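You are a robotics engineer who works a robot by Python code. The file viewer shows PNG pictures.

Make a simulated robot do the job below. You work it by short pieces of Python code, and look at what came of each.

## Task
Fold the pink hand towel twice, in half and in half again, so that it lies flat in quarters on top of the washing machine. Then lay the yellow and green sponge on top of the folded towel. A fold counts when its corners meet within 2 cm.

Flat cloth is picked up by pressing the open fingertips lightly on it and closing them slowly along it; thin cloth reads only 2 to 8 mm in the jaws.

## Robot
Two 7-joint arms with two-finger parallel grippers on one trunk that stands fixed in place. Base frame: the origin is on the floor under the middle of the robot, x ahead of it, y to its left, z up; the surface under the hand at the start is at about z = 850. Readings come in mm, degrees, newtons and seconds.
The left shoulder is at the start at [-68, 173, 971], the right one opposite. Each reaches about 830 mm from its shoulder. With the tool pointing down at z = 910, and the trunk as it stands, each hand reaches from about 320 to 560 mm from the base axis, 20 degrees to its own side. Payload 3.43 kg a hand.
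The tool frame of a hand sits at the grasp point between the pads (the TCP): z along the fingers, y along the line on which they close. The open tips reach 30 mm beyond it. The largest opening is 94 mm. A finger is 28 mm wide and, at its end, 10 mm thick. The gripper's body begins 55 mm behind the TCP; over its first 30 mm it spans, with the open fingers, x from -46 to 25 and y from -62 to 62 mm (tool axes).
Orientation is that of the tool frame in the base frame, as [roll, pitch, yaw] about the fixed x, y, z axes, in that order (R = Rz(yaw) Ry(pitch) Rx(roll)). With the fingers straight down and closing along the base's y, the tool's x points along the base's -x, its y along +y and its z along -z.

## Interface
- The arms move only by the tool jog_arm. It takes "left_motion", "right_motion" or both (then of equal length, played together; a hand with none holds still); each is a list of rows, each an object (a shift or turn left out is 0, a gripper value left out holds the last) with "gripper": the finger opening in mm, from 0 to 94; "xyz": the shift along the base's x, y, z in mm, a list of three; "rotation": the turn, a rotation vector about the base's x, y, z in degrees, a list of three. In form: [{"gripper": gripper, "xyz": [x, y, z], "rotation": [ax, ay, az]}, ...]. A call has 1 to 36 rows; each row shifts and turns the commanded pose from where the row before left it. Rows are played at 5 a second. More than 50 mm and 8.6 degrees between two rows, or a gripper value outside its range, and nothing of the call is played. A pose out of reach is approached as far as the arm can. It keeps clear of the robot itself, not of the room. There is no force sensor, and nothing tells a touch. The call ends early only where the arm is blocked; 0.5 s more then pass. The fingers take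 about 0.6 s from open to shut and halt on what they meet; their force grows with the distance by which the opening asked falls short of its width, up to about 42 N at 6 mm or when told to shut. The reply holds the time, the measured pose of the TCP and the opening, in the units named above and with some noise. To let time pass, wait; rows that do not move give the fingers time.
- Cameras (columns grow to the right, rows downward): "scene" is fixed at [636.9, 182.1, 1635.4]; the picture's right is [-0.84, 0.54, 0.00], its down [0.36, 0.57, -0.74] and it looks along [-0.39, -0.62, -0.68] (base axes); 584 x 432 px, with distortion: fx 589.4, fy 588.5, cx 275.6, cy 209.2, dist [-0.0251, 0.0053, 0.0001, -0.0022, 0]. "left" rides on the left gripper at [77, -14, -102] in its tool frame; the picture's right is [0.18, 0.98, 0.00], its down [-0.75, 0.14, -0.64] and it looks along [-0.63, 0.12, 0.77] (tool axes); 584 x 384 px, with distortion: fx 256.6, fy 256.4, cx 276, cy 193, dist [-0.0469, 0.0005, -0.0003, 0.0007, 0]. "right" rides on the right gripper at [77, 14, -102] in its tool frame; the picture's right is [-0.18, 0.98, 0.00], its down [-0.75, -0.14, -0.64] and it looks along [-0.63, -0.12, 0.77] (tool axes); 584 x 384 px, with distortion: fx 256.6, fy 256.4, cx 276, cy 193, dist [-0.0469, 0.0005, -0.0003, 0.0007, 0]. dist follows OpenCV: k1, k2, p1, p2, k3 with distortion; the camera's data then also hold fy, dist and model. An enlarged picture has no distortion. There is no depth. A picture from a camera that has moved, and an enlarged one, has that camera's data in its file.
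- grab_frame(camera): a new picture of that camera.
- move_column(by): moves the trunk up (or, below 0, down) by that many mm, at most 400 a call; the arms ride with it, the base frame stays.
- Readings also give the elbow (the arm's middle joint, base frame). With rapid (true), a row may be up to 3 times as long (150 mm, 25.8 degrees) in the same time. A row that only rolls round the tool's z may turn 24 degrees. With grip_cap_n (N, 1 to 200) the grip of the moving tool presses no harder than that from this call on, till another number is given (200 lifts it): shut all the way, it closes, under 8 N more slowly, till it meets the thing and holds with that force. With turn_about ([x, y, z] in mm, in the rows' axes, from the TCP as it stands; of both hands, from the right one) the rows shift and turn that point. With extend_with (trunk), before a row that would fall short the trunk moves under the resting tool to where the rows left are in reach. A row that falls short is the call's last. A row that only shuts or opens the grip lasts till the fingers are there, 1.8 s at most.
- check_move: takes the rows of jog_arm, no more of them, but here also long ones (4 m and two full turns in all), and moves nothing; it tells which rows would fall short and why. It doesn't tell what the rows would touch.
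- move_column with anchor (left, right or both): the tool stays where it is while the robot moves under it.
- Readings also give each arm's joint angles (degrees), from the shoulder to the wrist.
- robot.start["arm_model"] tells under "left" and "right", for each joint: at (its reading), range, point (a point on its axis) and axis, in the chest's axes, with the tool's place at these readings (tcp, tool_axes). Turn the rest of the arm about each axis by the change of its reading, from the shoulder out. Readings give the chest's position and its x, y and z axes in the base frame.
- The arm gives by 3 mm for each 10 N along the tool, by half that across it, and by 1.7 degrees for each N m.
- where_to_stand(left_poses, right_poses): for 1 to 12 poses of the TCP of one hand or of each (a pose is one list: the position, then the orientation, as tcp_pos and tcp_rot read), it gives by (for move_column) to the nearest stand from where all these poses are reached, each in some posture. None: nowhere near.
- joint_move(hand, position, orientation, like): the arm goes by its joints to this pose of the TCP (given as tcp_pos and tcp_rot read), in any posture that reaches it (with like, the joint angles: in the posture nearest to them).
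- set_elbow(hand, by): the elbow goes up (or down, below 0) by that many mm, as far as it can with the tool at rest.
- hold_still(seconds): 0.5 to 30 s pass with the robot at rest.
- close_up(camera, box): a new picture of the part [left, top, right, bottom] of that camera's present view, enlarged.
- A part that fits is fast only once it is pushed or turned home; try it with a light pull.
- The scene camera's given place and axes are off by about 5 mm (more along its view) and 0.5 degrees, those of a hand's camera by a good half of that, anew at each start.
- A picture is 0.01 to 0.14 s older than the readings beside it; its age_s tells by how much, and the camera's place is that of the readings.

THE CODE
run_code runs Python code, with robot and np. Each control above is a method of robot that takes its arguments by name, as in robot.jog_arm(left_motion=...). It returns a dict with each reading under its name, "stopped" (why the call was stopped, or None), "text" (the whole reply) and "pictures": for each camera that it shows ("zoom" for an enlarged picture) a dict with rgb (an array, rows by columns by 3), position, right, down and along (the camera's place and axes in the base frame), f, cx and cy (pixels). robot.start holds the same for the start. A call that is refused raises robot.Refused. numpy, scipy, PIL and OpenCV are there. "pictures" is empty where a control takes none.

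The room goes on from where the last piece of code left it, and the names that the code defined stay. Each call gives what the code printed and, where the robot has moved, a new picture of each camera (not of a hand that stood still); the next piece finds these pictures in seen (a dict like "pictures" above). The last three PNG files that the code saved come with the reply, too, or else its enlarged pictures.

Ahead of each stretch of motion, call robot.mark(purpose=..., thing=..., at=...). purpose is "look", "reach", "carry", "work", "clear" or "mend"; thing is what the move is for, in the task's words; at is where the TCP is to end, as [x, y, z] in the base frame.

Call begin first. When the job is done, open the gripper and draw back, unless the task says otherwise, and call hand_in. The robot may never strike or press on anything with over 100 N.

Request:
begin()

```text
The code runs in /workdir/runs/start0.
time_s: 0.0
left_tcp_pos: [298.0, -4.4, 1094.2]
left_tcp_rot: [-180.0, 0.0, -179.9]
left_opening: 93.9
left_joint angles: [-44.9, 17.0, -0.9, 79.7, -20.7, 90.4, 43.5]
left_elbow: [73.0, 192.7, 1263.0]
right_tcp_pos: [288.8, -318.3, 1107.9]
right_tcp_rot: [180.0, 0.0, 180.0]
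right_opening: 93.9
right_joint angles: [4.4, -4.3, 3.8, 82.2, -19.4, 91.8, -4.6]
right_elbow: [-6.3, -284.8, 1269.5]
trunk travel left (down, up): [-250.0, 85.0]
chest position: [-98.4, 0.5, 975.3]
chest axes: [[0.9866, -0.0002, -0.1633], [0.0002, 1.0, 0.0], [0.1633, 0.0, 0.9866]]
at 0 s; pictures: scene, right, left
```

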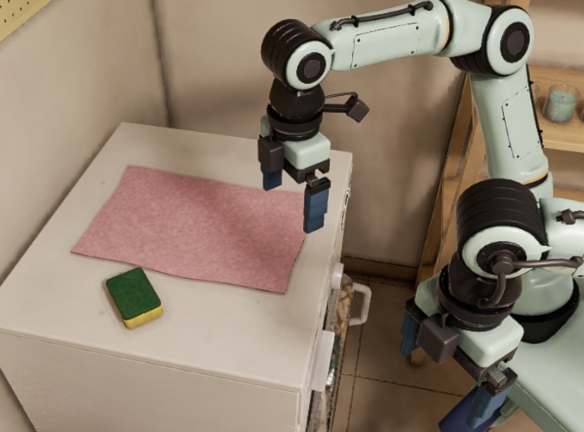

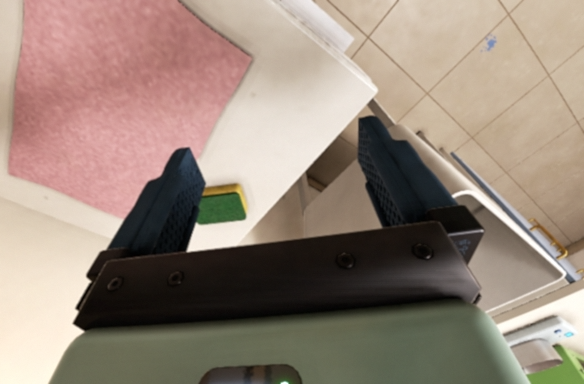

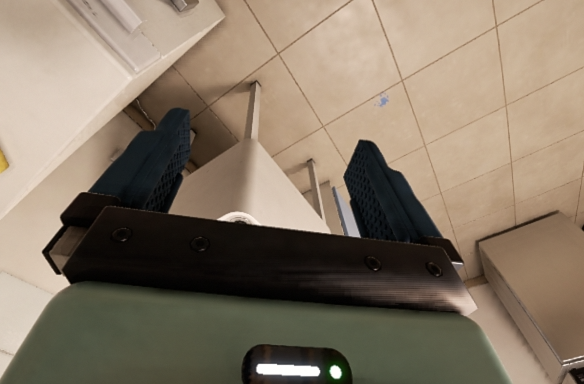

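```python
import numpy as np, cv2
from PIL import Image
s=robot.start
for k,v in s.items():
    if k not in('pictures',): print(k, v)
for c,p in s['pictures'].items():
    print(c,{k:v for k,v in p.items() if k!='rgb'})
z=robot.close_up(camera='scene',box=[0,100,380,400])
print(z.keys(), {k:v for k,v in z['pictures']['zoom'].items() if k!='rgb'}, z['pictures']['zoom']['rgb'].shape)
```

```text
stopped None
text time_s: 0.0
left_tcp_pos: [298.0, -4.4, 1094.2]
left_tcp_rot: [-180.0, 0.0, -179.9]
left_opening: 93.9
left_joint angles: [-44.9, 17.0, -0.9, 79.7, -20.7, 90.4, 43.5]
left_elbow: [73.0, 192.7, 1263.0]
right_tcp_pos: [288.8, -318.3, 1107.9]
right_tcp_rot: [180.0, 0.0, 180.0]
right_opening: 93.9
right_joint angles: [4.4, -4.3, 3.8, 82.2, -19.4, 91.8, -4.6]
right_elbow: [-6.3, -284.8, 1269.5]
trunk travel left (down, up): [-250.0, 85.0]
chest position: [-98.4, 0.5, 975.3]
chest axes: [[0.9866, -0.0002, -0.1633], [0.0002, 1.0, 0.0], [0.1633, 0.0, 0.9866]]
time_s 0.0
left_tcp_pos [298.0, -4.4, 1094.2]
left_tcp_rot [-180.0, 0.0, -179.9]
left_opening 93.9
left_joint angles [-44.9, 17.0, -0.9, 79.7, -20.7, 90.4, 43.5]
left_elbow [73.0, 192.7, 1263.0]
right_tcp_pos [288.8, -318.3, 1107.9]
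right_tcp_rot [180.0, 0.0, 180.0]
right_opening 93.9
right_joint angles [4.4, -4.3, 3.8, 82.2, -19.4, 91.8, -4.6]
right_elbow [-6.3, -284.8, 1269.5]
trunk travel left (down, up) [-250.0, 85.0]
chest position [-98.4, 0.5, 975.3]
chest axes [[0.9866, -0.0002, -0.1633], [0.0002, 1.0, 0.0], [0.1633, 0.0, 0.9866]]
arm_model {'left': {'at': [-44.9, 17.05, -0.86, 79.73, -20.66, 90.41, 43.55], 'range': [[-129.0, 129.0], [-84.0, 118.0], [-147.0, 147.0], [2.0, 147.0], [-164.0, 164.0], [-115.0, 115.0], [-172.0, 172.0]], 'point': [[30.0, 119.2, -148.5], [30.0, 173.4, 0.0], [50.1, 186.4, 93.7], [121.4, 190.8, 310.7], [192.2, 134.4, 356.9], [336.7, -5.0, 382.3], [348.2, -5.0, 313.3]], 'axis': [[0.0, 0.3429, 0.9394], [0.7058, 0.6654, -0.2429], [-0.2076, -0.1335, -0.9691], [0.6956, 0.6764, -0.2422], [-0.7138, 0.6889, -0.1259], [0.6797, 0.7248, 0.1129], [-0.1639, 0.0001, 0.9865]], 'slides': [False, False, False, False, False, False, False], 'tcp': [370.3, -5.0, 180.1], 'tool_axes': [[-0.9865, 0.0, -0.1639], [0.0, 1.0, -0.0001], [0.1639, -0.0001, -0.9865]]}, 'right': {'at': [4.44, -4.28, 3.82, 82.21, -19.39, 91.75, -4.62], 'range': [[-129.0, 129.0], [-84.0, 118.0], [-147.0, 147.0], [2.0, 147.0], [-164.0, 164.0], [-115.0, 115.0], [-172.0, 172.0]], 'point': [[30.0, -119.2, -148.5], [30.0, -173.4, 0.0], [22.8, -206.0, 90.8], [41.4, -283.2, 305.0], [127.1, -302.5, 356.1], [325.0, -318.9, 395.2], [336.4, -318.9, 326.1]], 'axis': [[0.0, 0.3429, -0.9394], [0.0774, 0.9366, 0.3419], [-0.0745, -0.3365, 0.9387], [0.0109, 0.941, 0.3382], [0.9779, -0.0807, 0.1931], [0.0797, 0.9967, 0.0132], [0.1635, 0.0, -0.9866]], 'slides': [False, False, False, False, False, False, False], 'tcp': [358.5, -318.9, 192.9], 'tool_axes': [[-0.9866, 0.0002, -0.1635], [0.0002, 1.0, 0.0001], [0.1635, 0.0, -0.9866]]}}
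scene {'position': array([ 636.9,  182.1, 1635.4]), 'right': array([-0.8448,  0.5351,  0.    ]), 'down': array([ 0.3614,  0.5706, -0.7374]), 'along': array([-0.3946, -0.623 , -0.6754]), 'f': 589.4, 'cx': 275.6, 'cy': 209.2, 'fy': 588.5, 'dist': array([-0.0251,  0.0053,  0.0001, -0.0022,  0.    ]), 'model': 'radial', 'age_s': 0.021}
right {'position': array([ 211.9, -304.6, 1209.1]), 'right': array([1.849e-01, 9.827e-01, 9.000e-04]), 'down': array([ 0.753 , -0.1422,  0.6426]), 'along': array([ 0.6315, -0.1182, -0.7663]), 'f': 256.6, 'cx': 276.0, 'cy': 193.0, 'fy': 256.4, 'dist': array([-0.0469,  0.0005, -0.0003,  0.0007,  0.    ]), 'model': 'radial', 'age_s': 0.02}
left {'position': array([ 219.1,  -18.8, 1195.1]), 'right': array([-1.848e-01,  9.827e-01,  2.000e-04]), 'down': array([0.753 , 0.1414, 0.6427]), 'along': array([ 0.6317,  0.1189, -0.7661]), 'f': 256.6, 'cx': 276.0, 'cy': 193.0, 'fy': 256.4, 'dist': array([-0.0469,  0.0005, -0.0003,  0.0007,  0.    ]), 'model': 'radial', 'age_s': 0.053}
dict_keys(['stopped', 'text', '1.45 times; it has an f, cx and cy of its own', 'pictures']) {'position': array([ 636.9,  182.1, 1635.4]), 'right': array([-0.8448,  0.5351,  0.    ]), 'down': array([ 0.3614,  0.5706, -0.7374]), 'along': array([-0.3946, -0.623 , -0.6754]), 'f': 851.8, 'cx': 416.0, 'cy': 158.6, 'age_s': 0.021} (436, 584, 3)
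at 0 s; pictures: 002_zoom.png
```

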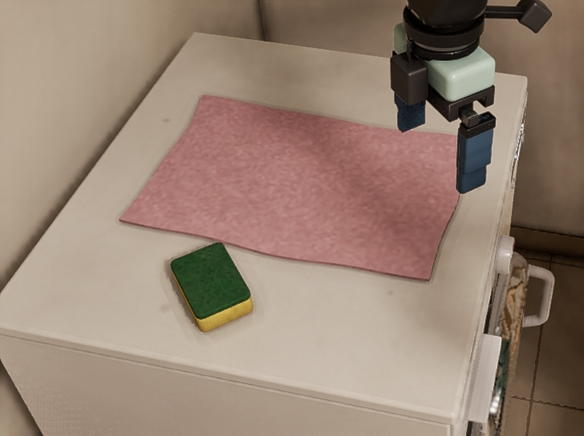

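```python
def ray(p,u,v):
    if 'dist' in p and p.get('dist') is not None:
        K=np.array([[p['f'],0,p['cx']],[0,p.get('fy',p['f']),p['cy']],[0,0,1]])
        x,y=cv2.undistortPoints(np.array([[[u,v]]],float),K,np.array(p['dist'],float))[0,0]
    else:
        x=(u-p['cx'])/p['f']; y=(v-p['cy'])/p.get('fy',p['f'])
    d=np.array(p['right'])*x+np.array(p['down'])*y+np.array(p['along'])
    return np.array(p['position'],float), d/np.linalg.norm(d)
def bp(p,u,v,z=850):
    o,d=ray(p,u,v); return o+d*(z-o[2])/d[2]
def proj(p,P):
    q=np.array(P,float)-p['position']
    c=np.array([q@p['right'],q@p['down'],q@p['along']])
    K=np.array([[p['f'],0,p['cx']],[0,p.get('fy',p['f']),p['cy']],[0,0,1]])
    dist=np.array(p['dist'],float) if p.get('dist') is not None else np.zeros(5)
    return cv2.projectPoints(c[None],np.zeros(3),np.zeros(3),K,dist)[0].ravel()
def tri(obs):
    A=np.zeros((3,3));b=np.zeros(3)
    for p,u,v in obs:
        o,d=ray(p,u,v); M=np.eye(3)-np.outer(d,d); A+=M;b+=M@o
    P=np.linalg.solve(A,b)
    return P,[np.linalg.norm(np.cross(P-ray(p,u,v)[0],ray(p,u,v)[1])) for p,u,v in obs]
def save(p,name,sc=2):
    im=Image.fromarray(np.asarray(p['rgb']).astype('uint8')); im=im.resize((int(im.width*sc),int(im.height*sc)),Image.LANCZOS); im.save(name)
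Z=z['pictures']['zoom']
np.set_printoptions(precision=1,suppress=True)
for n,uv in dict(A=(203,96),B=(119,220),C=(429,280),D=(462,135),w1=(195,33),w2=(527,77),w3=(461,423),w4=(0,300)).items():
    print(n,bp(Z,*uv))
S0=s['pictures']['scene'];R0=s['pictures']['right'];L0=s['pictures']['left']
print(tri([(Z,429,280),(R0,252,57)]))
print(tri([(Z,461,423),(R0,378,90)]))
print(tri([(Z,461,423),(L0,225,15)]))
print(tri([(Z,203,96),(R0,8,172)]))
for uv in [(252,57),(8,172),(378,90)]: print(bp(R0,*uv))
save(R0,'r0.png');save(S0,'s0.png')
```

```text
A [ 371.5 -827.8  850. ]
B [ 557.1 -646.3  850. ]
C [ 278.7 -354.8  850. ]
D [  97.  -549.3  850. ]
w1 [ 319.9 -990.4  850. ]
w2 [ -63.5 -607.4  850. ]
w3 [ 352.8 -180.6  850. ]
w4 [ 713.7 -595.2  850. ]
(array([ 279.9, -349.3,  855.3]), [np.float64(2.168123305605163), np.float64(2.168123305605197)])
(array([ 352.1, -184.3,  844.7]), [np.float64(1.7404958698188102), np.float64(1.74049586981873)])
(array([ 301.9, -137.6,  803.7]), [np.float64(71.35620943712767), np.float64(71.35620943712766)])
(array([ 370.6, -831.2,  847.2]), [np.float64(0.05718199286555002), np.float64(0.05718199286544557)])
[ 279.4 -348.2  850. ]
[ 369.4 -827.1  850. ]
[ 351.4 -187.2  850. ]
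at 0 s; pictures: r0.png, s0.png
```

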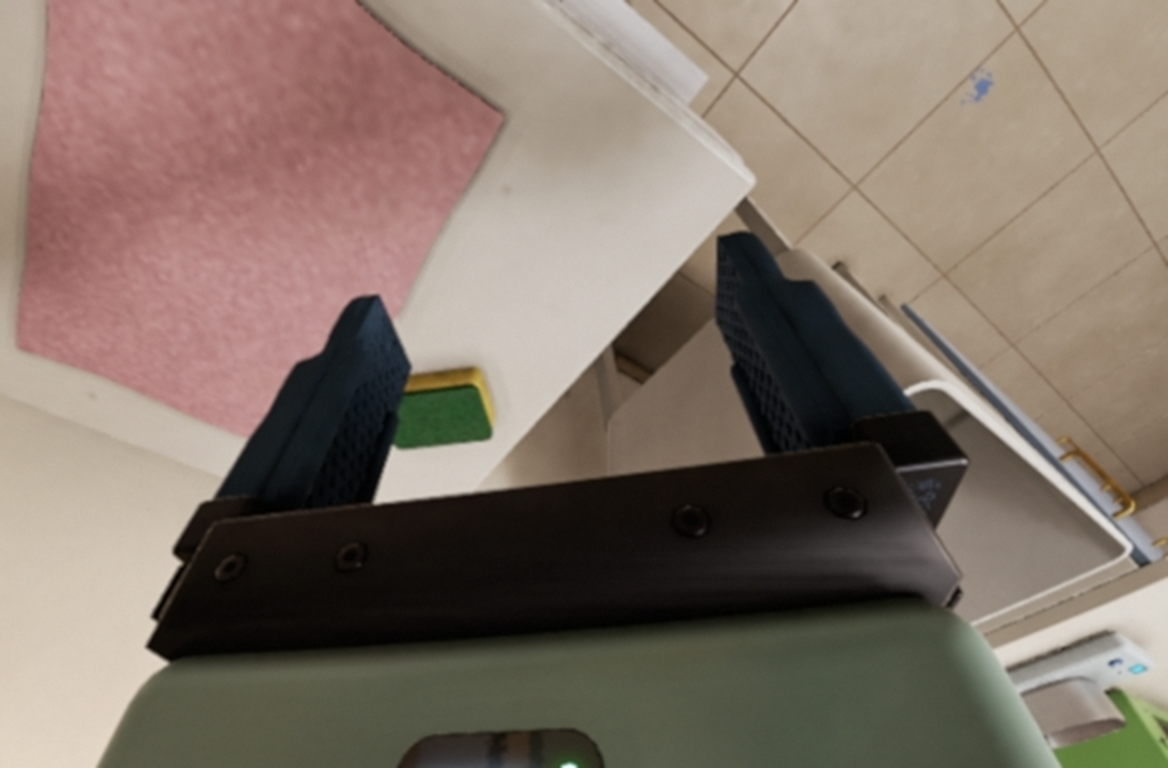

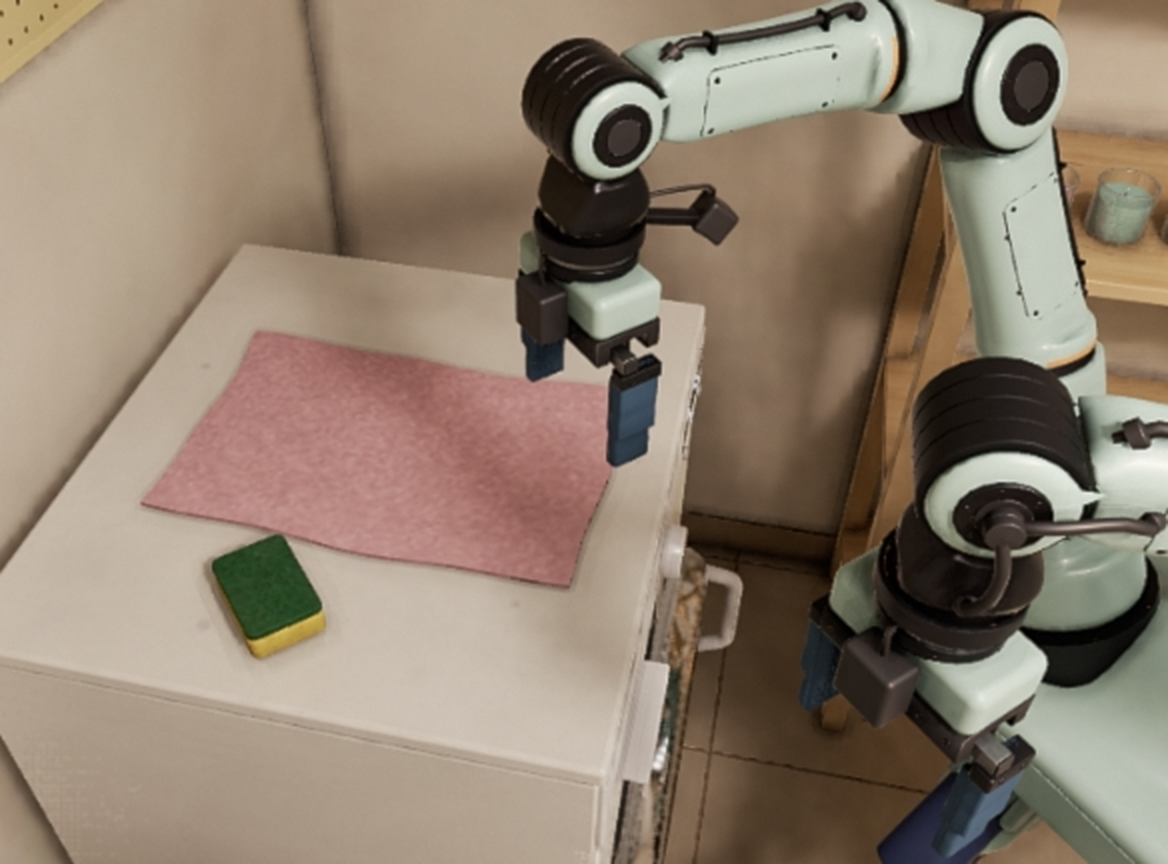

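```python
from scipy.spatial.transform import Rotation as Rot
U=np.array([1,-1,0])/2**.5; V=np.array([1,1,0])/2**.5; W=np.array([0,0,1.])
def uv2b(u,v,z): return U*u+V*v+W*z
def b2uv(P): return np.array([P@U,P@V,P[2]])
def toolR(yaw,tilt=0,tdir=None):
    # yaw: heading of -tool x (deg, 0 = base x); tilt: fingers lean toward heading tdir
    R=Rot.from_euler('z',yaw,degrees=True)*Rot.from_matrix(np.diag([-1.,1,-1]))
    if tdir is None: tdir=yaw
    h=np.array([np.cos(np.radians(tdir)),np.sin(np.radians(tdir)),0])
    ax=np.cross(h,W)
    return Rot.from_rotvec(ax*np.radians(tilt))*R
def rpy(R): return list(map(float,R.as_euler('xyz',degrees=True)))
print(toolR(-45,30).as_matrix().round(2))
def wts(hand,poses):
    try:
        r=robot.where_to_stand(**{hand+'_poses':[list(map(float,p))+rpy(R) for p,R in poses]})
        return r['text']
    except robot.Refused as e: return 'REF '+str(e)
for name,(u,v) in dict(A=(835,-310),B=(835,-75),M=(835,-190),m700=(700,-190),sp=(700,10),D=(465,-305),C=(465,-70)).items():
    for tilt in (0,20,40,60):
        print('R',name,tilt,wts('right',[(uv2b(u,v,880),toolR(-45,tilt))]))
for name,(u,v) in dict(C=(465,-70),D=(465,-305),c2=(560,-70),c3=(650,-70),c4=(650,50)).items():
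    for tilt in (0,20,40,60):
        print('L',name,tilt,wts('left',[(uv2b(u,v,880),toolR(-45,tilt))]))
```

```text
[[-0.6  0.7  0.3]
 [ 0.6  0.7 -0.3]
 [-0.5  0.  -0.9]]
R A 0 by: None
R A 20 by: None
R A 40 by: None
R A 60 by: None
R B 0 by: None
R B 20 by: None
R B 40 by: None
R B 60 by: 0.0
R M 0 by: None
R M 20 by: None
R M 40 by: None
R M 60 by: 0.0
R m700 0 by: None
R m700 20 by: 0.0
R m700 40 by: 0.0
R m700 60 by: 0.0
R sp 0 by: None
R sp 20 by: 0.0
R sp 40 by: 0.0
R sp 60 by: 0.0
R D 0 by: 0.0
R D 20 by: 0.0
R D 40 by: 0.0
R D 60 by: 0.0
R C 0 by: 0.0
R C 20 by: 0.0
R C 40 by: 0.0
R C 60 by: -100.0
L C 0 by: None
L C 20 by: 0.0
L C 40 by: 0.0
L C 60 by: 0.0
L D 0 by: None
L D 20 by: None
L D 40 by: None
L D 60 by: None
L c2 0 by: None
L c2 20 by: None
L c2 40 by: None
L c2 60 by: 0.0
L c3 0 by: None
L c3 20 by: None
L c3 40 by: None
L c3 60 by: None
L c4 0 by: None
L c4 20 by: None
L c4 40 by: None
L c4 60 by: None
at 0 s; pictures: scene
```

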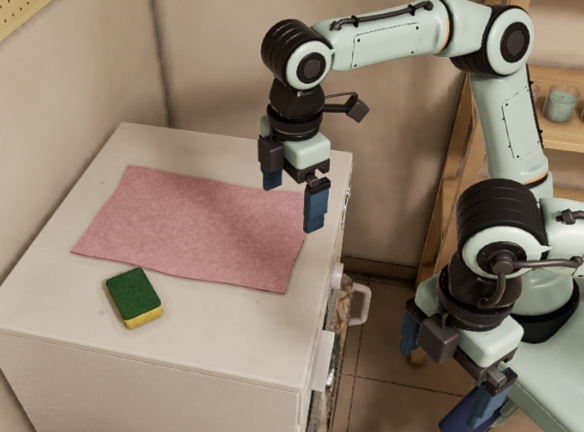

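```python
z1=robot.close_up(camera='scene',box=[60,150,200,290])['pictures']['zoom']
z2=robot.close_up(camera='scene',box=[190,170,370,310])['pictures']['zoom']
z3=robot.close_up(camera='right',box=[0,0,290,230])['pictures']['zoom']
save(z1,'z1.png',1.5);save(z2,'z2.png',1.5);save(z3,'z3.png',1.5)
AM=s['arm_model']
def chest(r):
    return np.array(r['chest position'],float), np.array(r['chest axes'],float).T
def fk(hand,q,ch):
    m=AM[hand]; c0,Rc=ch
    R=np.eye(3);t=np.zeros(3);pts=[];axs=[]
    for i in range(7):
        p=np.array(m['point'][i]);a=np.array(m['axis'][i]);a=a/np.linalg.norm(a)
        pts.append(c0+Rc@(R@p+t));axs.append(Rc@R@a)
        Ri=Rot.from_rotvec(a*np.radians(q[i]-m['at'][i])).as_matrix()
        t=R@(p-Ri@p)+t;R=R@Ri
    P=c0+Rc@(R@np.array(m['tcp'])+t); T=Rc@R@np.array(m['tool_axes']).T
    return P,T,np.array(pts),np.array(axs)
for h in('left','right'):
    P,T,pts,axs=fk(h,s[h+'_joint angles'],chest(s)); print(h,P,s[h+'_tcp_pos']);print(T);print(pts)
```

```text
left [ 296.7   -4.1 1092.9] [298.0, -4.4, 1094.2]
[[-1. -0.  0.]
 [-0.  1. -0.]
 [-0. -0. -1.]]
[[ -93.   119.7  823.9]
 [ -68.8  173.9  970.4]
 [ -33.7  187.  1059.6]
 [  72.   191.5 1262.1]
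 [ 149.4  135.2 1296.2]
 [ 296.3   -4.1 1297.9]
 [ 296.4   -4.1 1227.9]]
right [ 286.5 -318.4 1107.3] [288.8, -318.3, 1107.9]
[[-1.  0. -0.]
 [ 0.  1. -0.]
 [ 0. -0. -1.]]
[[ -93.1 -118.7  823.9]
 [ -68.8 -172.9  970.4]
 [ -61.2 -205.5 1061.2]
 [  -7.9 -282.7 1269.5]
 [  85.  -302.  1306. ]
 [ 286.6 -318.4 1312.3]
 [ 286.5 -318.4 1242.3]]
at 0 s; pictures: z1.png, z2.png, z3.png
```

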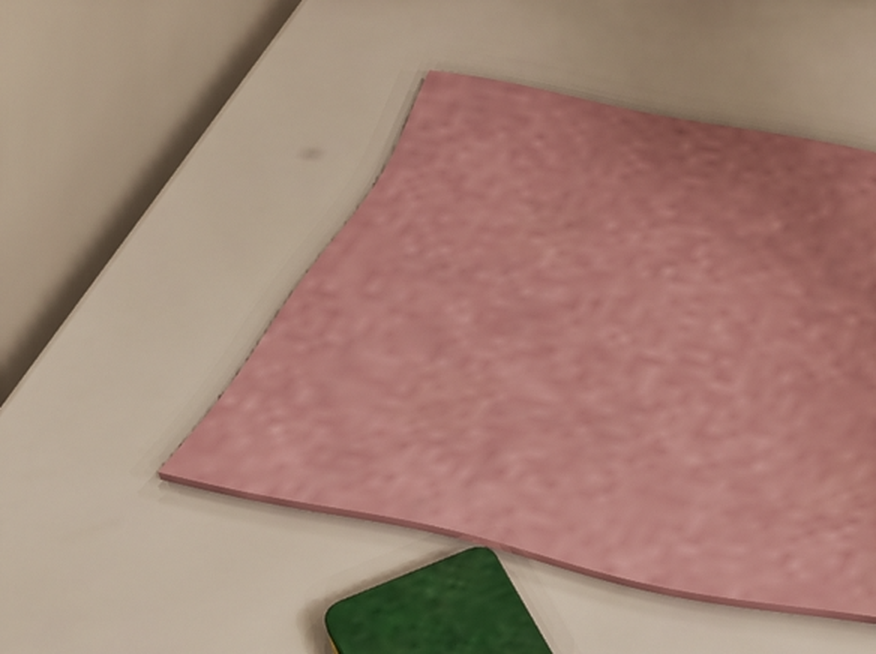

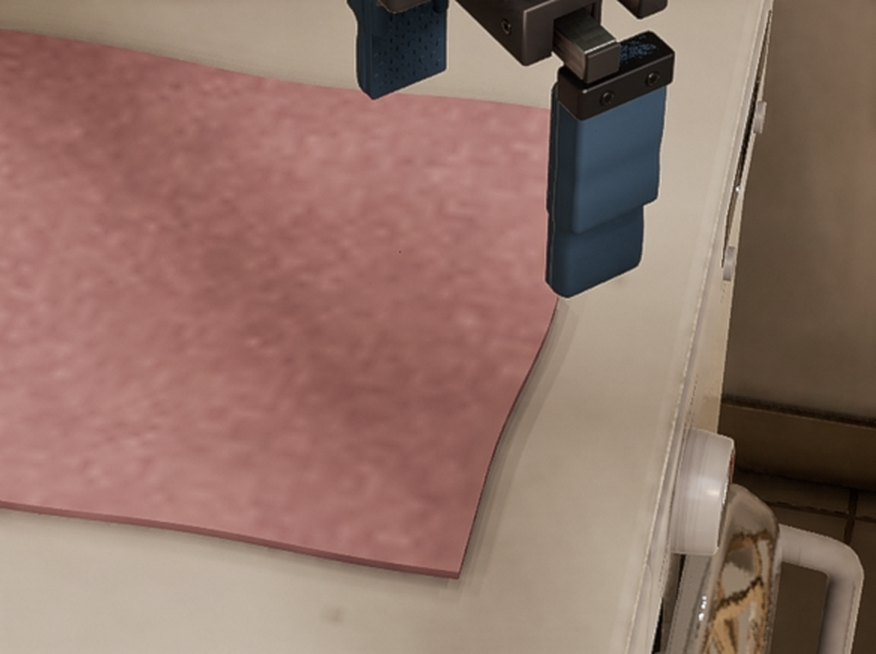

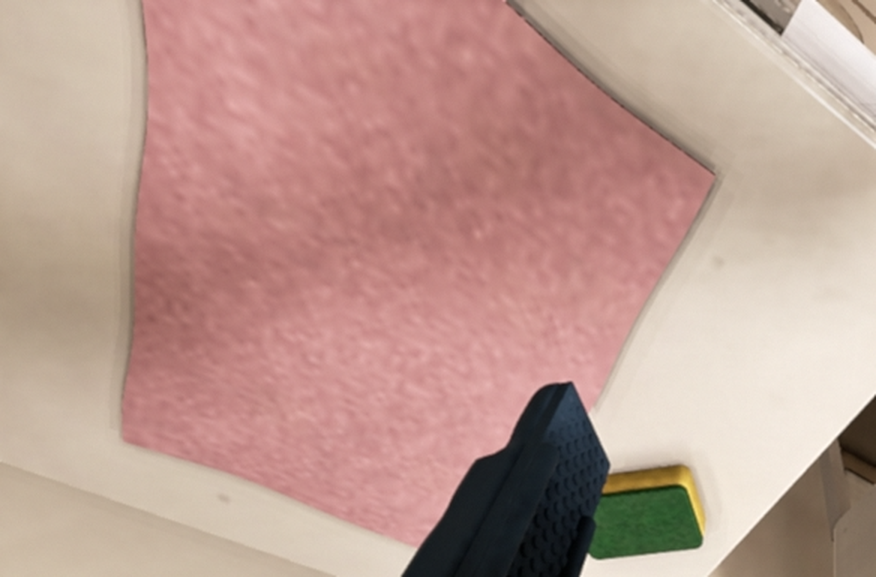

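```python
def projN(p,P):
    q=P-np.array(p['position'])
    c=np.stack([q@p['right'],q@p['down'],q@p['along']],-1)
    x=c[...,0]/c[...,2];y=c[...,1]/c[...,2]
    if p.get('dist') is not None:
        k1,k2,p1,p2,k3=p['dist'];r2=x*x+y*y;k=1+k1*r2+k2*r2**2+k3*r2**3
        x,y=x*k+2*p1*x*y+p2*(r2+2*x*x),y*k+p1*(r2+2*y*y)+2*p2*x*y
        bad=(r2>4)|(c[...,2]<=1)
    else: bad=c[...,2]<=1
    X=p['f']*x+p['cx'];Y=p.get('fy',p['f'])*y+p['cy']
    X[bad]=-10
    return X.astype('float32'),Y.astype('float32')
def ortho(p,name=None,z=854,ur=(340,940),vr=(-500,150),sc=1.5,grid=50):
    # up = +u, left = +v
    us=ur[1]-np.arange(int((ur[1]-ur[0])*sc))/sc; vs=vr[1]-np.arange(int((vr[1]-vr[0])*sc))/sc
    P=us[:,None,None]*U+vs[None,:,None]*V+z*W
    X,Y=projN(p,P)
    im=cv2.remap(np.ascontiguousarray(p['rgb']).astype('uint8'),X,Y,cv2.INTER_CUBIC)
    if grid:
        ov=im.copy()
        for u in range(int(np.ceil(ur[0]/grid))*grid,ur[1],grid):
            y=int(round((ur[1]-u)*sc));cv2.line(ov,(0,y),(im.shape[1],y),(0,0,255),1)
        for v in range(int(np.ceil(vr[0]/grid))*grid,vr[1],grid):
            x=int(round((vr[1]-v)*sc));cv2.line(ov,(x,0),(x,im.shape[0]),(0,0,255),1)
        im=cv2.addWeighted(im,.75,ov,.25,0)
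        for u in range(int(np.ceil(ur[0]/grid))*grid,ur[1],grid):
            y=int(round((ur[1]-u)*sc));cv2.putText(im,str(u),(2,y-2),0,.4,(0,0,200),1)
        for v in range(int(np.ceil(vr[0]/grid))*grid,vr[1],grid):
            x=int(round((vr[1]-v)*sc));cv2.putText(im,str(v),(x+2,12),0,.4,(0,0,200),1)
    if name: Image.fromarray(im).save(name)
    return im
ortho(Z,'o1.png');ortho(R0,'o2.png')
print('shelf foot',b2uv(bp(S0,415,362,0)),bp(S0,415,362,0))
for hand,v,zz in(('left',-68,882),('left',60,882),('left',60,1050),('right',-186,882)):
    for tilt in(0,15,30,60,80):
        out=[]
        for u in range(400,900,10):
            t=wts(hand,[(uv2b(u,v,zz),toolR(-45,tilt))])
            if 'None' in t: break
            out.append((u,t))
        print(hand,v,zz,tilt,out[-4:])
```

```text
shelf foot [ 116.1 -551.5   -0. ] [-307.9 -472.    -0. ]
left -68 882 0 []
left -68 882 15 [(410, 'by: 0.0'), (420, 'by: 0.0'), (430, 'by: 0.0'), (440, 'by: 0.0')]
left -68 882 30 [(470, 'by: 0.0'), (480, 'by: 0.0'), (490, 'by: 0.0'), (500, 'by: 0.0')]
left -68 882 60 [(550, 'by: 0.0'), (560, 'by: 0.0'), (570, 'by: 0.0'), (580, 'by: 0.0')]
left -68 882 80 [(570, 'by: 0.0'), (580, 'by: 0.0'), (590, 'by: 0.0'), (600, 'by: 0.0')]
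left 60 882 0 []
left 60 882 15 [(400, 'by: 0.0'), (410, 'by: 0.0'), (420, 'by: 0.0')]
left 60 882 30 [(450, 'by: 0.0'), (460, 'by: 0.0'), (470, 'by: 0.0'), (480, 'by: 0.0')]
left 60 882 60 [(560, 'by: 0.0'), (570, 'by: 0.0'), (580, 'by: 0.0'), (590, 'by: 0.0')]
left 60 882 80 [(590, 'by: 0.0'), (600, 'by: 0.0'), (610, 'by: 0.0'), (620, 'by: 0.0')]
left 60 1050 0 []
left 60 1050 15 [(400, 'by: 0.0')]
left 60 1050 30 [(410, 'by: 0.0'), (420, 'by: 0.0'), (430, 'by: 0.0'), (440, 'by: 0.0')]
left 60 1050 60 [(490, 'by: 0.0'), (500, 'by: 0.0'), (510, 'by: -100.0'), (520, 'by: -100.0')]
left 60 1050 80 [(500, 'by: 0.0'), (510, 'by: 0.0'), (520, 'by: 0.0'), (530, 'by: 0.0')]
right -186 882 0 [(620, 'by: 0.0'), (630, 'by: 0.0'), (640, 'by: 0.0'), (650, 'by: 0.0')]
right -186 882 15 [(680, 'by: 0.0'), (690, 'by: 0.0'), (700, 'by: 0.0'), (710, 'by: 0.0')]
right -186 882 30 [(730, 'by: 0.0'), (740, 'by: 0.0'), (750, 'by: 0.0'), (760, 'by: 0.0')]
right -186 882 60 [(810, 'by: 0.0'), (820, 'by: 0.0'), (830, 'by: 0.0'), (840, 'by: 0.0')]
right -186 882 80 []
at 0 s; pictures: scene, o1.png, o2.png
```

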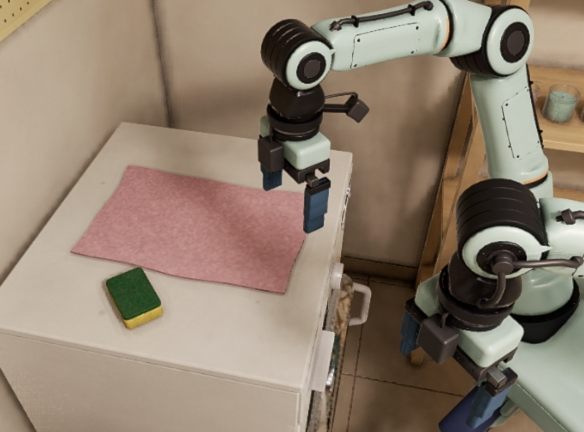

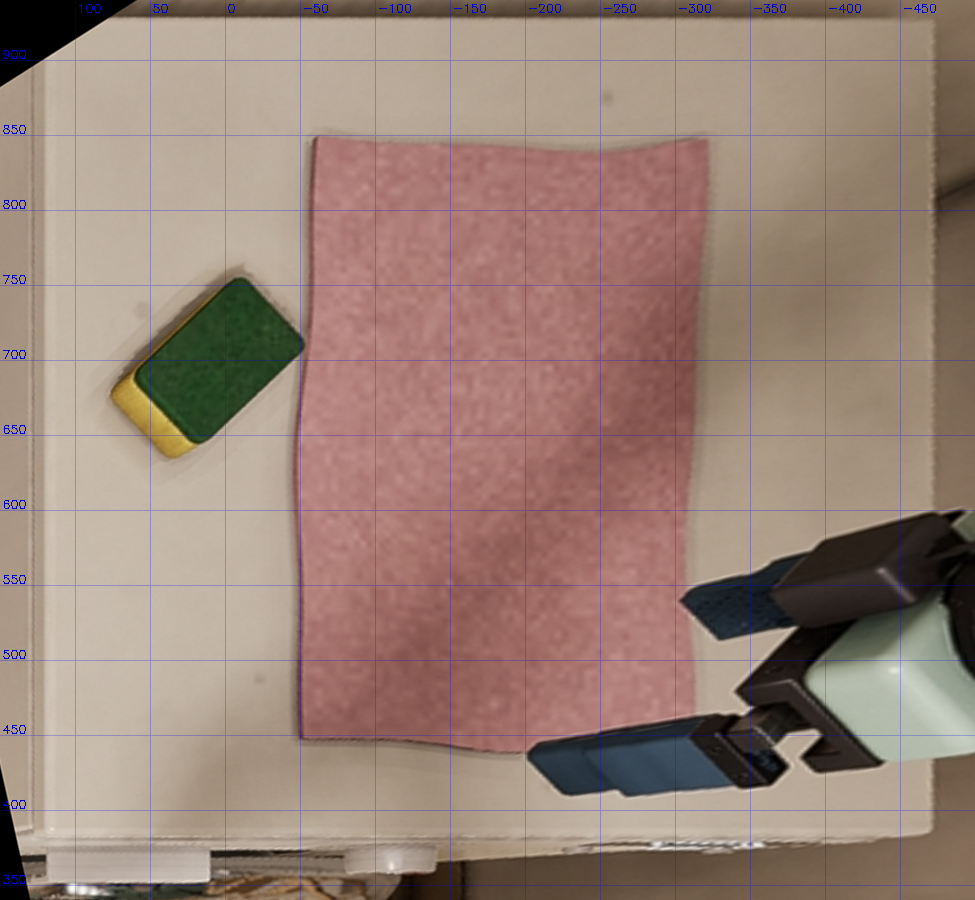

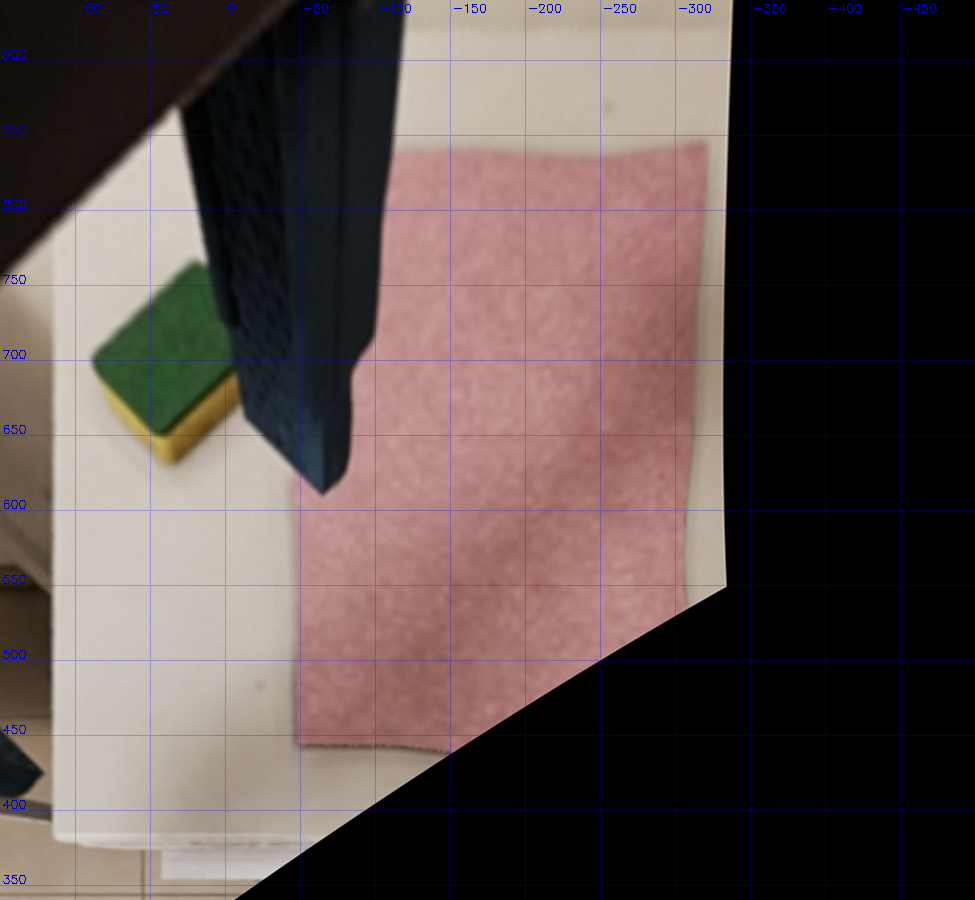

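```python
from scipy.optimize import least_squares
CH=chest(s)
def ik(hand,P,R,q0=None,ch=None,margin=3,tries=1,reg=0.02):
    ch=ch or CH
    rg=np.array(AM[hand]['range'],float);lo=rg[:,0]+margin;hi=rg[:,1]-margin
    Rm=R.as_matrix()
    best=None
    rng=np.random.default_rng(0)
    for k in range(tries):
        qs=np.array(q0 if (q0 is not None and k==0) else (AM[hand]['at'] if k==0 else rng.uniform(lo,hi)),float)
        qs=np.clip(qs,lo+.01,hi-.01)
        def f(q):
            p,T,_,_=fk(hand,q,ch)
            return np.r_[p-P,Rot.from_matrix(T@Rm.T).as_rotvec()*200,(q-qs)*reg]
        def J(q):
            p,T,pts,axs=fk(hand,q,ch)
            return np.vstack([np.cross(axs,p-pts).T*np.pi/180,axs.T*200*np.pi/180,np.eye(7)*reg])
        r=least_squares(f,qs,J,bounds=(lo,hi),max_nfev=60)
        e=np.linalg.norm(r.fun[:6])
        if best is None or e<best[1]: best=(r.x,e)
        if e<0.7: break
    return best
for hand,v,zz in(('left',-68,882),('left',60,882),('left',60,1050),('left',-60,1050),('right',-186,882)):
    for tilt in(0,15,30,60,80):
        q=None;last=None
        for u in range(380,900,10):
            q,e=ik(hand,uv2b(u,v,zz),toolR(-45,tilt),q,tries=3)
            if e>1: 
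                if last: break
                if u>450: break
                continue
            last=(u,q.round(0))
        print(hand,v,zz,tilt,last)
def rows_to(hand,P,R,cur=None):
    cur=cur or s
    P0=np.array(cur[hand+'_tcp_pos']);R0_=Rot.from_euler('xyz',cur[hand+'_tcp_rot'],degrees=True)
    return [dict(xyz=list(map(float,P-P0)),rotation=list(map(float,(R*R0_.inv()).as_rotvec(degrees=True))))]
for P,R in ((uv2b(430,-68,882),toolR(-45,0)),(uv2b(470,-68,882),toolR(-45,20)),(uv2b(600,0,1050),toolR(-45,75))):
    print(robot.check_move(left_motion=rows_to('left',P,R))['text'])
```

```text
left -68 882 0 (420, array([-60.,  79.,   8.,  27., -25.,  88.,  20.]))
left -68 882 15 (480, array([-60.,  86.,  10.,  14., -32.,  79.,  17.]))
left -68 882 30 (530, array([-59.,  84.,  12.,  22., -40.,  60.,  22.]))
left -68 882 60 (610, array([-51.,  91.,  36.,  25., -96.,  33.,  48.]))
left -68 882 80 (630, array([-68.,  99., -53.,  28.,  71.,  -8., -31.]))
left 60 882 0 (440, array([-49.,  78.,   8.,  21., -27.,  91.,   6.]))
left 60 882 15 (490, array([-48.,  75.,  10.,  28., -32.,  73.,   9.]))
left 60 882 30 (540, array([-46.,  75.,  13.,  32., -39.,  55.,  12.]))
left 60 882 60 (630, array([-49.,  91., -19.,  14.,  -5.,  24.,   4.]))
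left 60 882 80 (650, array([-49.,  93., -24.,  22.,   9.,  -6.,  -4.]))
left 60 1050 0 (380, array([-55.,  61.,   4.,  25., -23., 105.,   7.]))
left 60 1050 15 (440, array([-55.,  66.,   8.,  16., -29.,  94.,   6.]))
left 60 1050 30 (500, array([-54.,  69.,  11.,  14., -33.,  78.,   5.]))
left 60 1050 60 (600, array([-46.,  73.,  35.,  23., -67.,  41.,  17.]))
left 60 1050 80 (640, array([-43.,  78.,  37.,  25., -98.,  18.,  43.]))
left -60 1050 0 None
left -60 1050 15 (420, array([-65.,  65.,   8.,  25., -29.,  91.,  19.]))
left -60 1050 30 (480, array([-64.,  68.,  10.,  24., -36.,  75.,  20.]))
left -60 1050 60 (580, array([-56.,  73.,  28.,  30., -75.,  43.,  37.]))
left -60 1050 80 (620, array([ -53.,   79.,   31.,   32., -115.,   27.,   71.]))
right -186 882 0 (680, array([ 37.,  45., -15.,  30.,   4.,  86.,  -3.]))
right -186 882 15 (740, array([ 40.,  50., -10.,  19.,   1.,  75.,  -1.]))
right -186 882 30 (790, array([ 53.,  54.,  55.,  25., -62.,  61.,  11.]))
right -186 882 60 None
right -186 882 80 None
left hand would fall short: row 1 (row 1: the arm would meet the other arm; short by 165.0 mm and 18.0 degrees; the last pose is in reach with the trunk moved by 50.0 mm; with extend_with the robot looks for a place from which the rows are in reach)
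left hand would fall short: row 1 (row 1: the arm would meet the other arm; short by 167.0 mm and 19.0 degrees; another posture of the arm reaches the last pose; with extend_with the robot looks for a place from which the rows are in reach)
left hand would fall short: row 1 (row 1: the arm would meet the other arm; short by 143.0 mm and 28.0 degrees; the last pose is in reach with the trunk moved by 50.0 mm; with extend_with the robot looks for a place from which the rows are in reach)
at 0 s; pictures: scene
```

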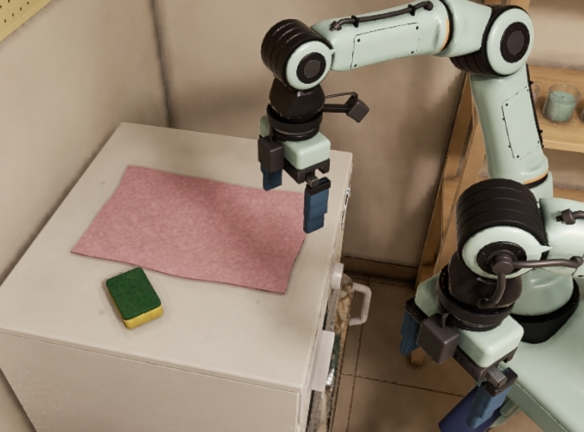

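```python
from scipy.interpolate import PchipInterpolator, CubicHermiteSpline
def RR(r,h): return Rot.from_euler('xyz',r[h+'_tcp_rot'],degrees=True)
CMD={h:[np.array(s[h+'_tcp_pos'],float),RR(s,h),94.] for h in('left','right')}
LAST=s
def sample(hand,keys,start=None,ease=(True,True)):
    # keys: (row, P, R, grip); None keeps the value before
    P0,R0_,g0=start or CMD[hand]
    ts=[0];Y=[np.r_[P0,0,0,0,g0]];Pp,Rp,gp=P0,R0_,g0
    for t,P,R,g in keys:
        Pp=Pp if P is None else np.array(P,float);Rp=Rp if R is None else R;gp=gp if g is None else g
        ts.append(t);Y.append(np.r_[Pp,(Rp*R0_.inv()).as_rotvec(),gp])
    Y=np.array(Y);ts=np.array(ts,float)
    D=PchipInterpolator(ts,Y).derivative()(ts)
    if ease[0]:D[0]=0
    if ease[1]:D[-1]=0
    Yi=CubicHermiteSpline(ts,Y,D)(np.arange(1,int(ts[-1])+1))
    return [[y[:3],Rot.from_rotvec(y[3:6])*R0_,float(np.clip(y[6],0,94))] for y in Yi]
def torows(hand,poses,start=None):
    P,R,g=start or CMD[hand];rows=[]
    for p,r,gg in poses:
        rows.append(dict(xyz=[float(x) for x in p-P],rotation=[float(x) for x in (r*R.inv()).as_rotvec(degrees=True)],gripper=round(float(gg),1)))
        P,R=p,r
    return rows
def lim(rows): return max(np.linalg.norm(r['xyz']) for r in rows).round(1),max(np.linalg.norm(r['rotation']) for r in rows).round(1)
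def report(r):
    for h in('left','right'):
        P=np.array(r[h+'_tcp_pos']);
        print(h,'uvz',b2uv(P),'err',b2uv(P-CMD[h][0]),'rot err',(RR(r,h)*CMD[h][1].inv()).as_rotvec(degrees=True),'open',r[h+'_opening'],'q',r[h+'_joint angles'],'elb',b2uv(np.array(r[h+'_elbow'])))
    print('t',r['time_s'],'stopped',r['stopped'],'chest',r['chest position'])
def play(check=False,**kw):
    global LAST
    poses={h:kw.pop(h) for h in('left','right') if h in kw}
    args={h+'_motion':torows(h,p) for h,p in poses.items()}
    print({k:(len(a),lim(a)) for k,a in args.items()})
    if check:
        t=robot.check_move(**args)['text'];print(t);return t
    r=robot.jog_arm(**args,**kw)
    for h,p in poses.items(): CMD[h]=list(p[-1])
    LAST=r;report(r)
    if r['stopped'] or 'short' in r['text']: print(r['text'])
    return r
def mark(purpose,thing,P): robot.mark(purpose=purpose,thing=thing,at=[round(float(x),1) for x in P])
RV=toolR(45)
pr=sample('right',[(5,uv2b(466,-140,1010),toolR(32),66),(10,uv2b(478,-183,915),RV,56)])
play(check=True,right=pr)
mark('reach','pink hand towel',uv2b(478,-183,882))
r=play(right=pr)
print(r['text'])
```

```text
{'right_motion': (10, (np.float64(41.6), np.float64(8.6)))}
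every row is in reach
{'right_motion': (10, (np.float64(41.6), np.float64(8.6)))}
left uvz [ 213.8  207.6 1094.3] err [0.  0.  0.1] rot err [0. 0. 0.] open 93.9 q [-44.9, 17.1, -0.9, 79.7, -20.7, 90.4, 43.5] elb [ -84.6  187.9 1263. ]
right uvz [ 477.9 -186.3  913.9] err [-0.1 -3.3 -1.1] rot err [0.1 0.  0. ] open 56.2 q [16.2, -1.2, -24.2, 106.1, -11.0, 55.4, -82.4] elb [ 215.  -214.6 1259.1]
t 2.8 stopped None chest [-98.4, 0.5, 975.3]
time_s: 2.8
left_tcp_pos: [298.0, -4.4, 1094.3]
left_tcp_rot: [-180.0, 0.0, -179.9]
left_opening: 93.9
left_joint angles: [-44.9, 17.1, -0.9, 79.7, -20.7, 90.4, 43.5]
left_elbow: [73.0, 192.7, 1263.0]
right_tcp_pos: [206.2, -469.6, 913.9]
right_tcp_rot: [179.9, 0.1, -135.0]
right_opening: 56.2
right_joint angles: [16.2, -1.2, -24.2, 106.1, -11.0, 55.4, -82.4]
right_elbow: [0.3, -303.8, 1259.1]
right joints allow a turn about the tool's z of: [250.0, -90.0]
trunk travel left (down, up): [-250.0, 85.0]
chest position: [-98.4, 0.5, 975.3]
chest axes: [[0.9866, 0.0, -0.1633], [0.0, 1.0, 0.0], [0.1633, 0.0, 0.9866]]
at 3 s; pictures: scene, right
```

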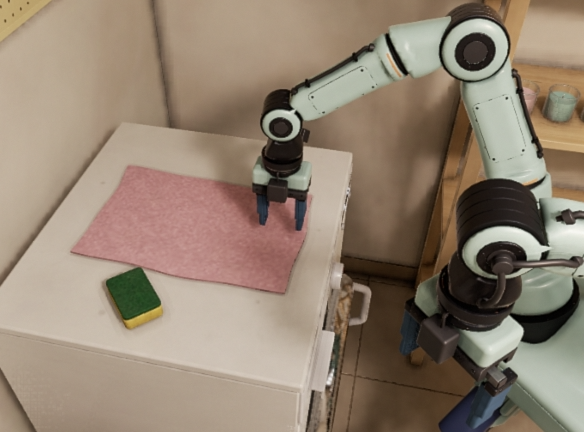

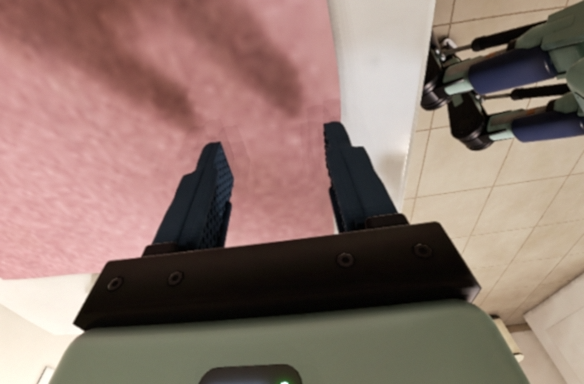

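```python
g=robot.grab_frame(camera='right');print(g['text']);R1=g['pictures']['right']
print({k:v for k,v in R1.items() if k!='rgb'})
def zoomS(box=[40,130,370,374]): return robot.close_up(camera='scene',box=box)['pictures']['zoom']
Z1=zoomS()
a=ortho(Z1,ur=(350,650),vr=(-350,0),sc=2.5);b=ortho(R1,ur=(350,650),vr=(-350,0),sc=2.5)
Image.fromarray(np.hstack([a,b])).save('o1.png')
def tippts(r,h,op=None):
    P=np.array(r[h+'_tcp_pos']);R=RR(r,h);op=r[h+'_opening'] if op is None else op
    return [P+R.apply([x,sy*(op/2+d),30]) for sy in(1,-1) for x,d in((14,0),(14,10),(-14,10),(-14,0))]
def overlay(p,pts,name,sc=3):
    im=np.array(Image.fromarray(p['rgb'].astype('uint8')).resize((p['rgb'].shape[1]*sc,p['rgb'].shape[0]*sc),Image.LANCZOS))
    for P in pts:
        x,y=(proj(p,P)+.5)*sc-.5;cv2.circle(im,(int(round(x)),int(round(y))),2,(255,255,0),-1)
    Image.fromarray(im).save(name)
zz=robot.close_up(camera='right',box=[170,80,410,240])['pictures']['zoom']
overlay(zz,tippts(r,'right'),'t1.png',2)
zs=robot.close_up(camera='scene',box=[230,170,330,244])['pictures']['zoom']
overlay(zs,tippts(r,'right'),'t2.png',2)
```

```text
taken
{'position': array([ 141.8, -512.5, 1015.4]), 'right': array([-0.6,  0.8,  0. ]), 'down': array([0.6, 0.4, 0.6]), 'along': array([ 0.5,  0.4, -0.8]), 'f': 256.6, 'cx': 276.0, 'cy': 193.0, 'fy': 256.4, 'dist': array([-0.,  0., -0.,  0.,  0.]), 'model': 'radial', 'age_s': 0.034}
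at 3 s; pictures: o1.png, t1.png, t2.png
```

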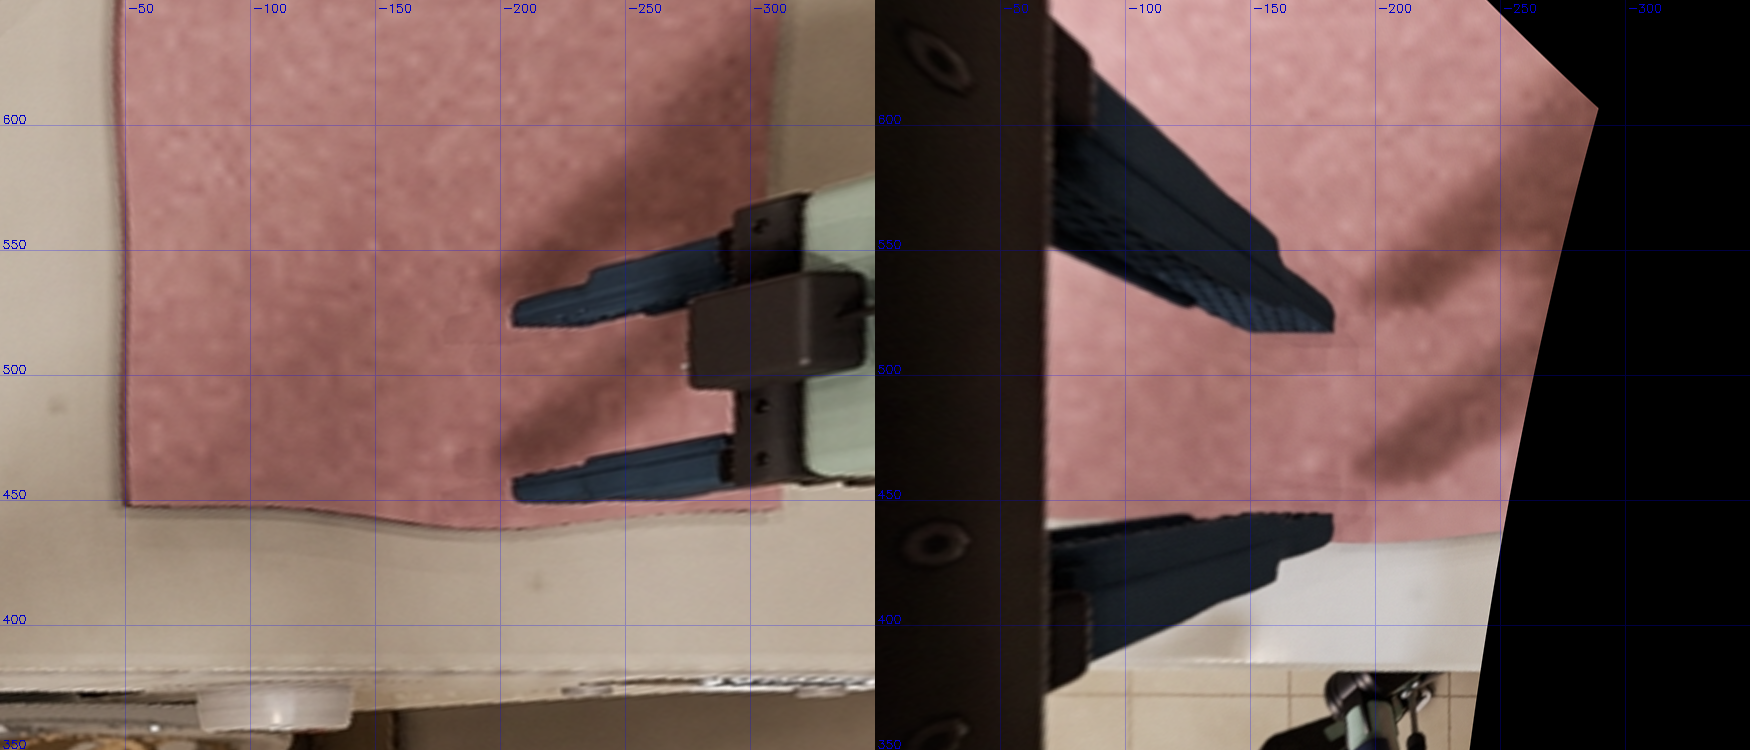

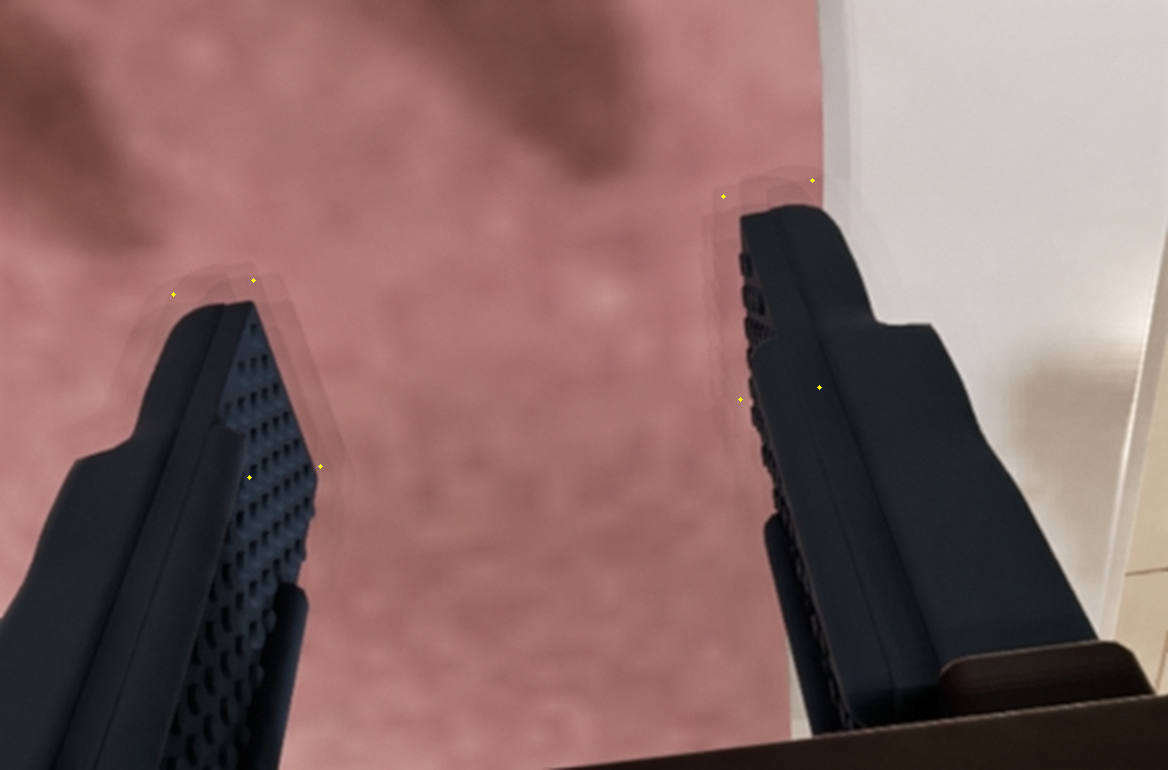

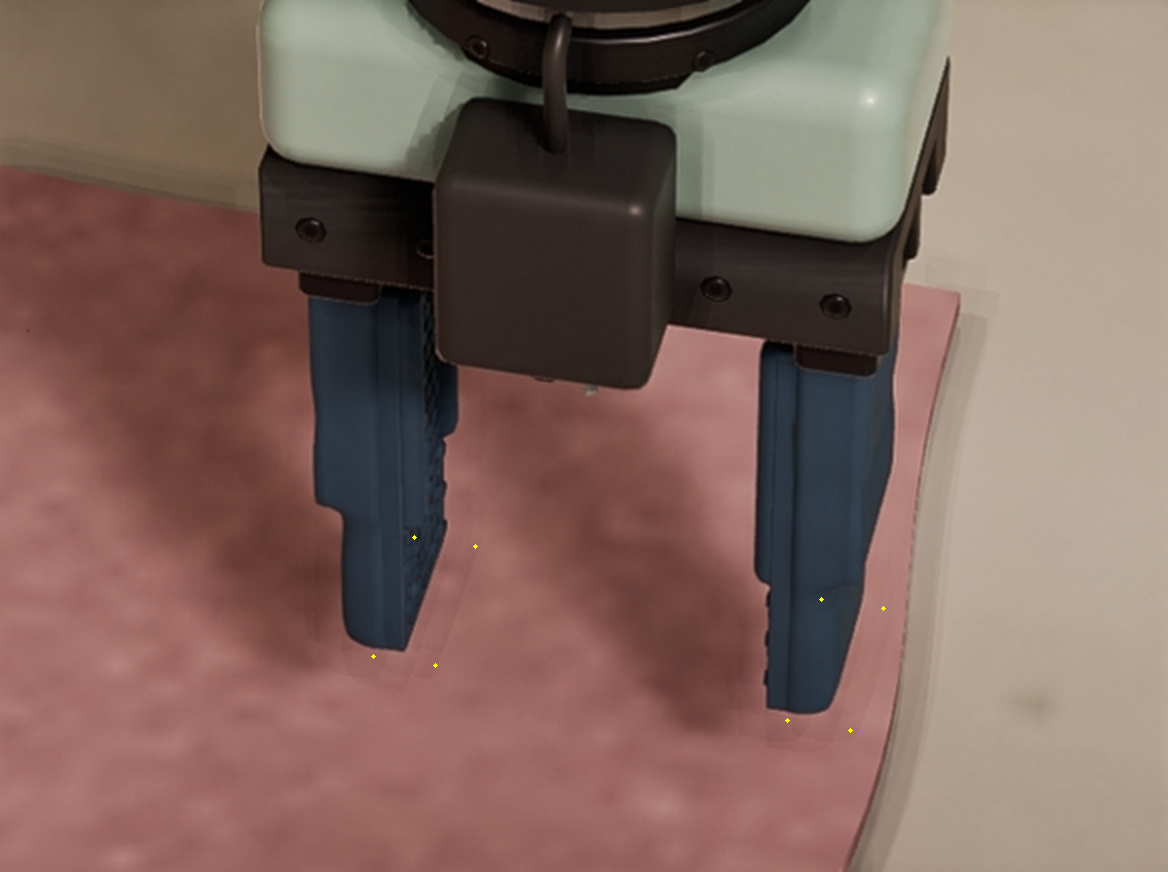

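```python
mark('reach','pink hand towel',uv2b(476,-183,882))
r=play(right=sample('right',[(5,uv2b(476,-181,882.5),None,None)]))
R2=robot.grab_frame(camera='right')['pictures']['right']
zz=robot.close_up(camera='right',box=[170,80,410,240])['pictures']['zoom']
zs=robot.close_up(camera='scene',box=[230,180,330,254])['pictures']['zoom']
save(zz,'t1.png',1.5);save(zs,'t2.png',1.5)
```

```text
{'right_motion': (5, (np.float64(9.7), np.float64(0.0)))}
left uvz [ 213.5  207.7 1094.3] err [-0.4  0.1  0.1] rot err [0. 0. 0.] open 93.9 q [-44.9, 17.0, -0.9, 79.7, -20.7, 90.4, 43.5] elb [ -84.6  187.9 1263. ]
right uvz [ 476.  -182.9  884.8] err [ 0.  -1.9  2.3] rot err [0.1 0.  0. ] open 56.2 q [16.8, 1.5, -24.7, 108.8, -9.9, 50.0, -83.0] elb [ 225.  -208.3 1255.1]
t 4.1 stopped None chest [-98.6, 0.8, 975.4]
at 4 s; pictures: scene, right, t1.png, t2.png
```

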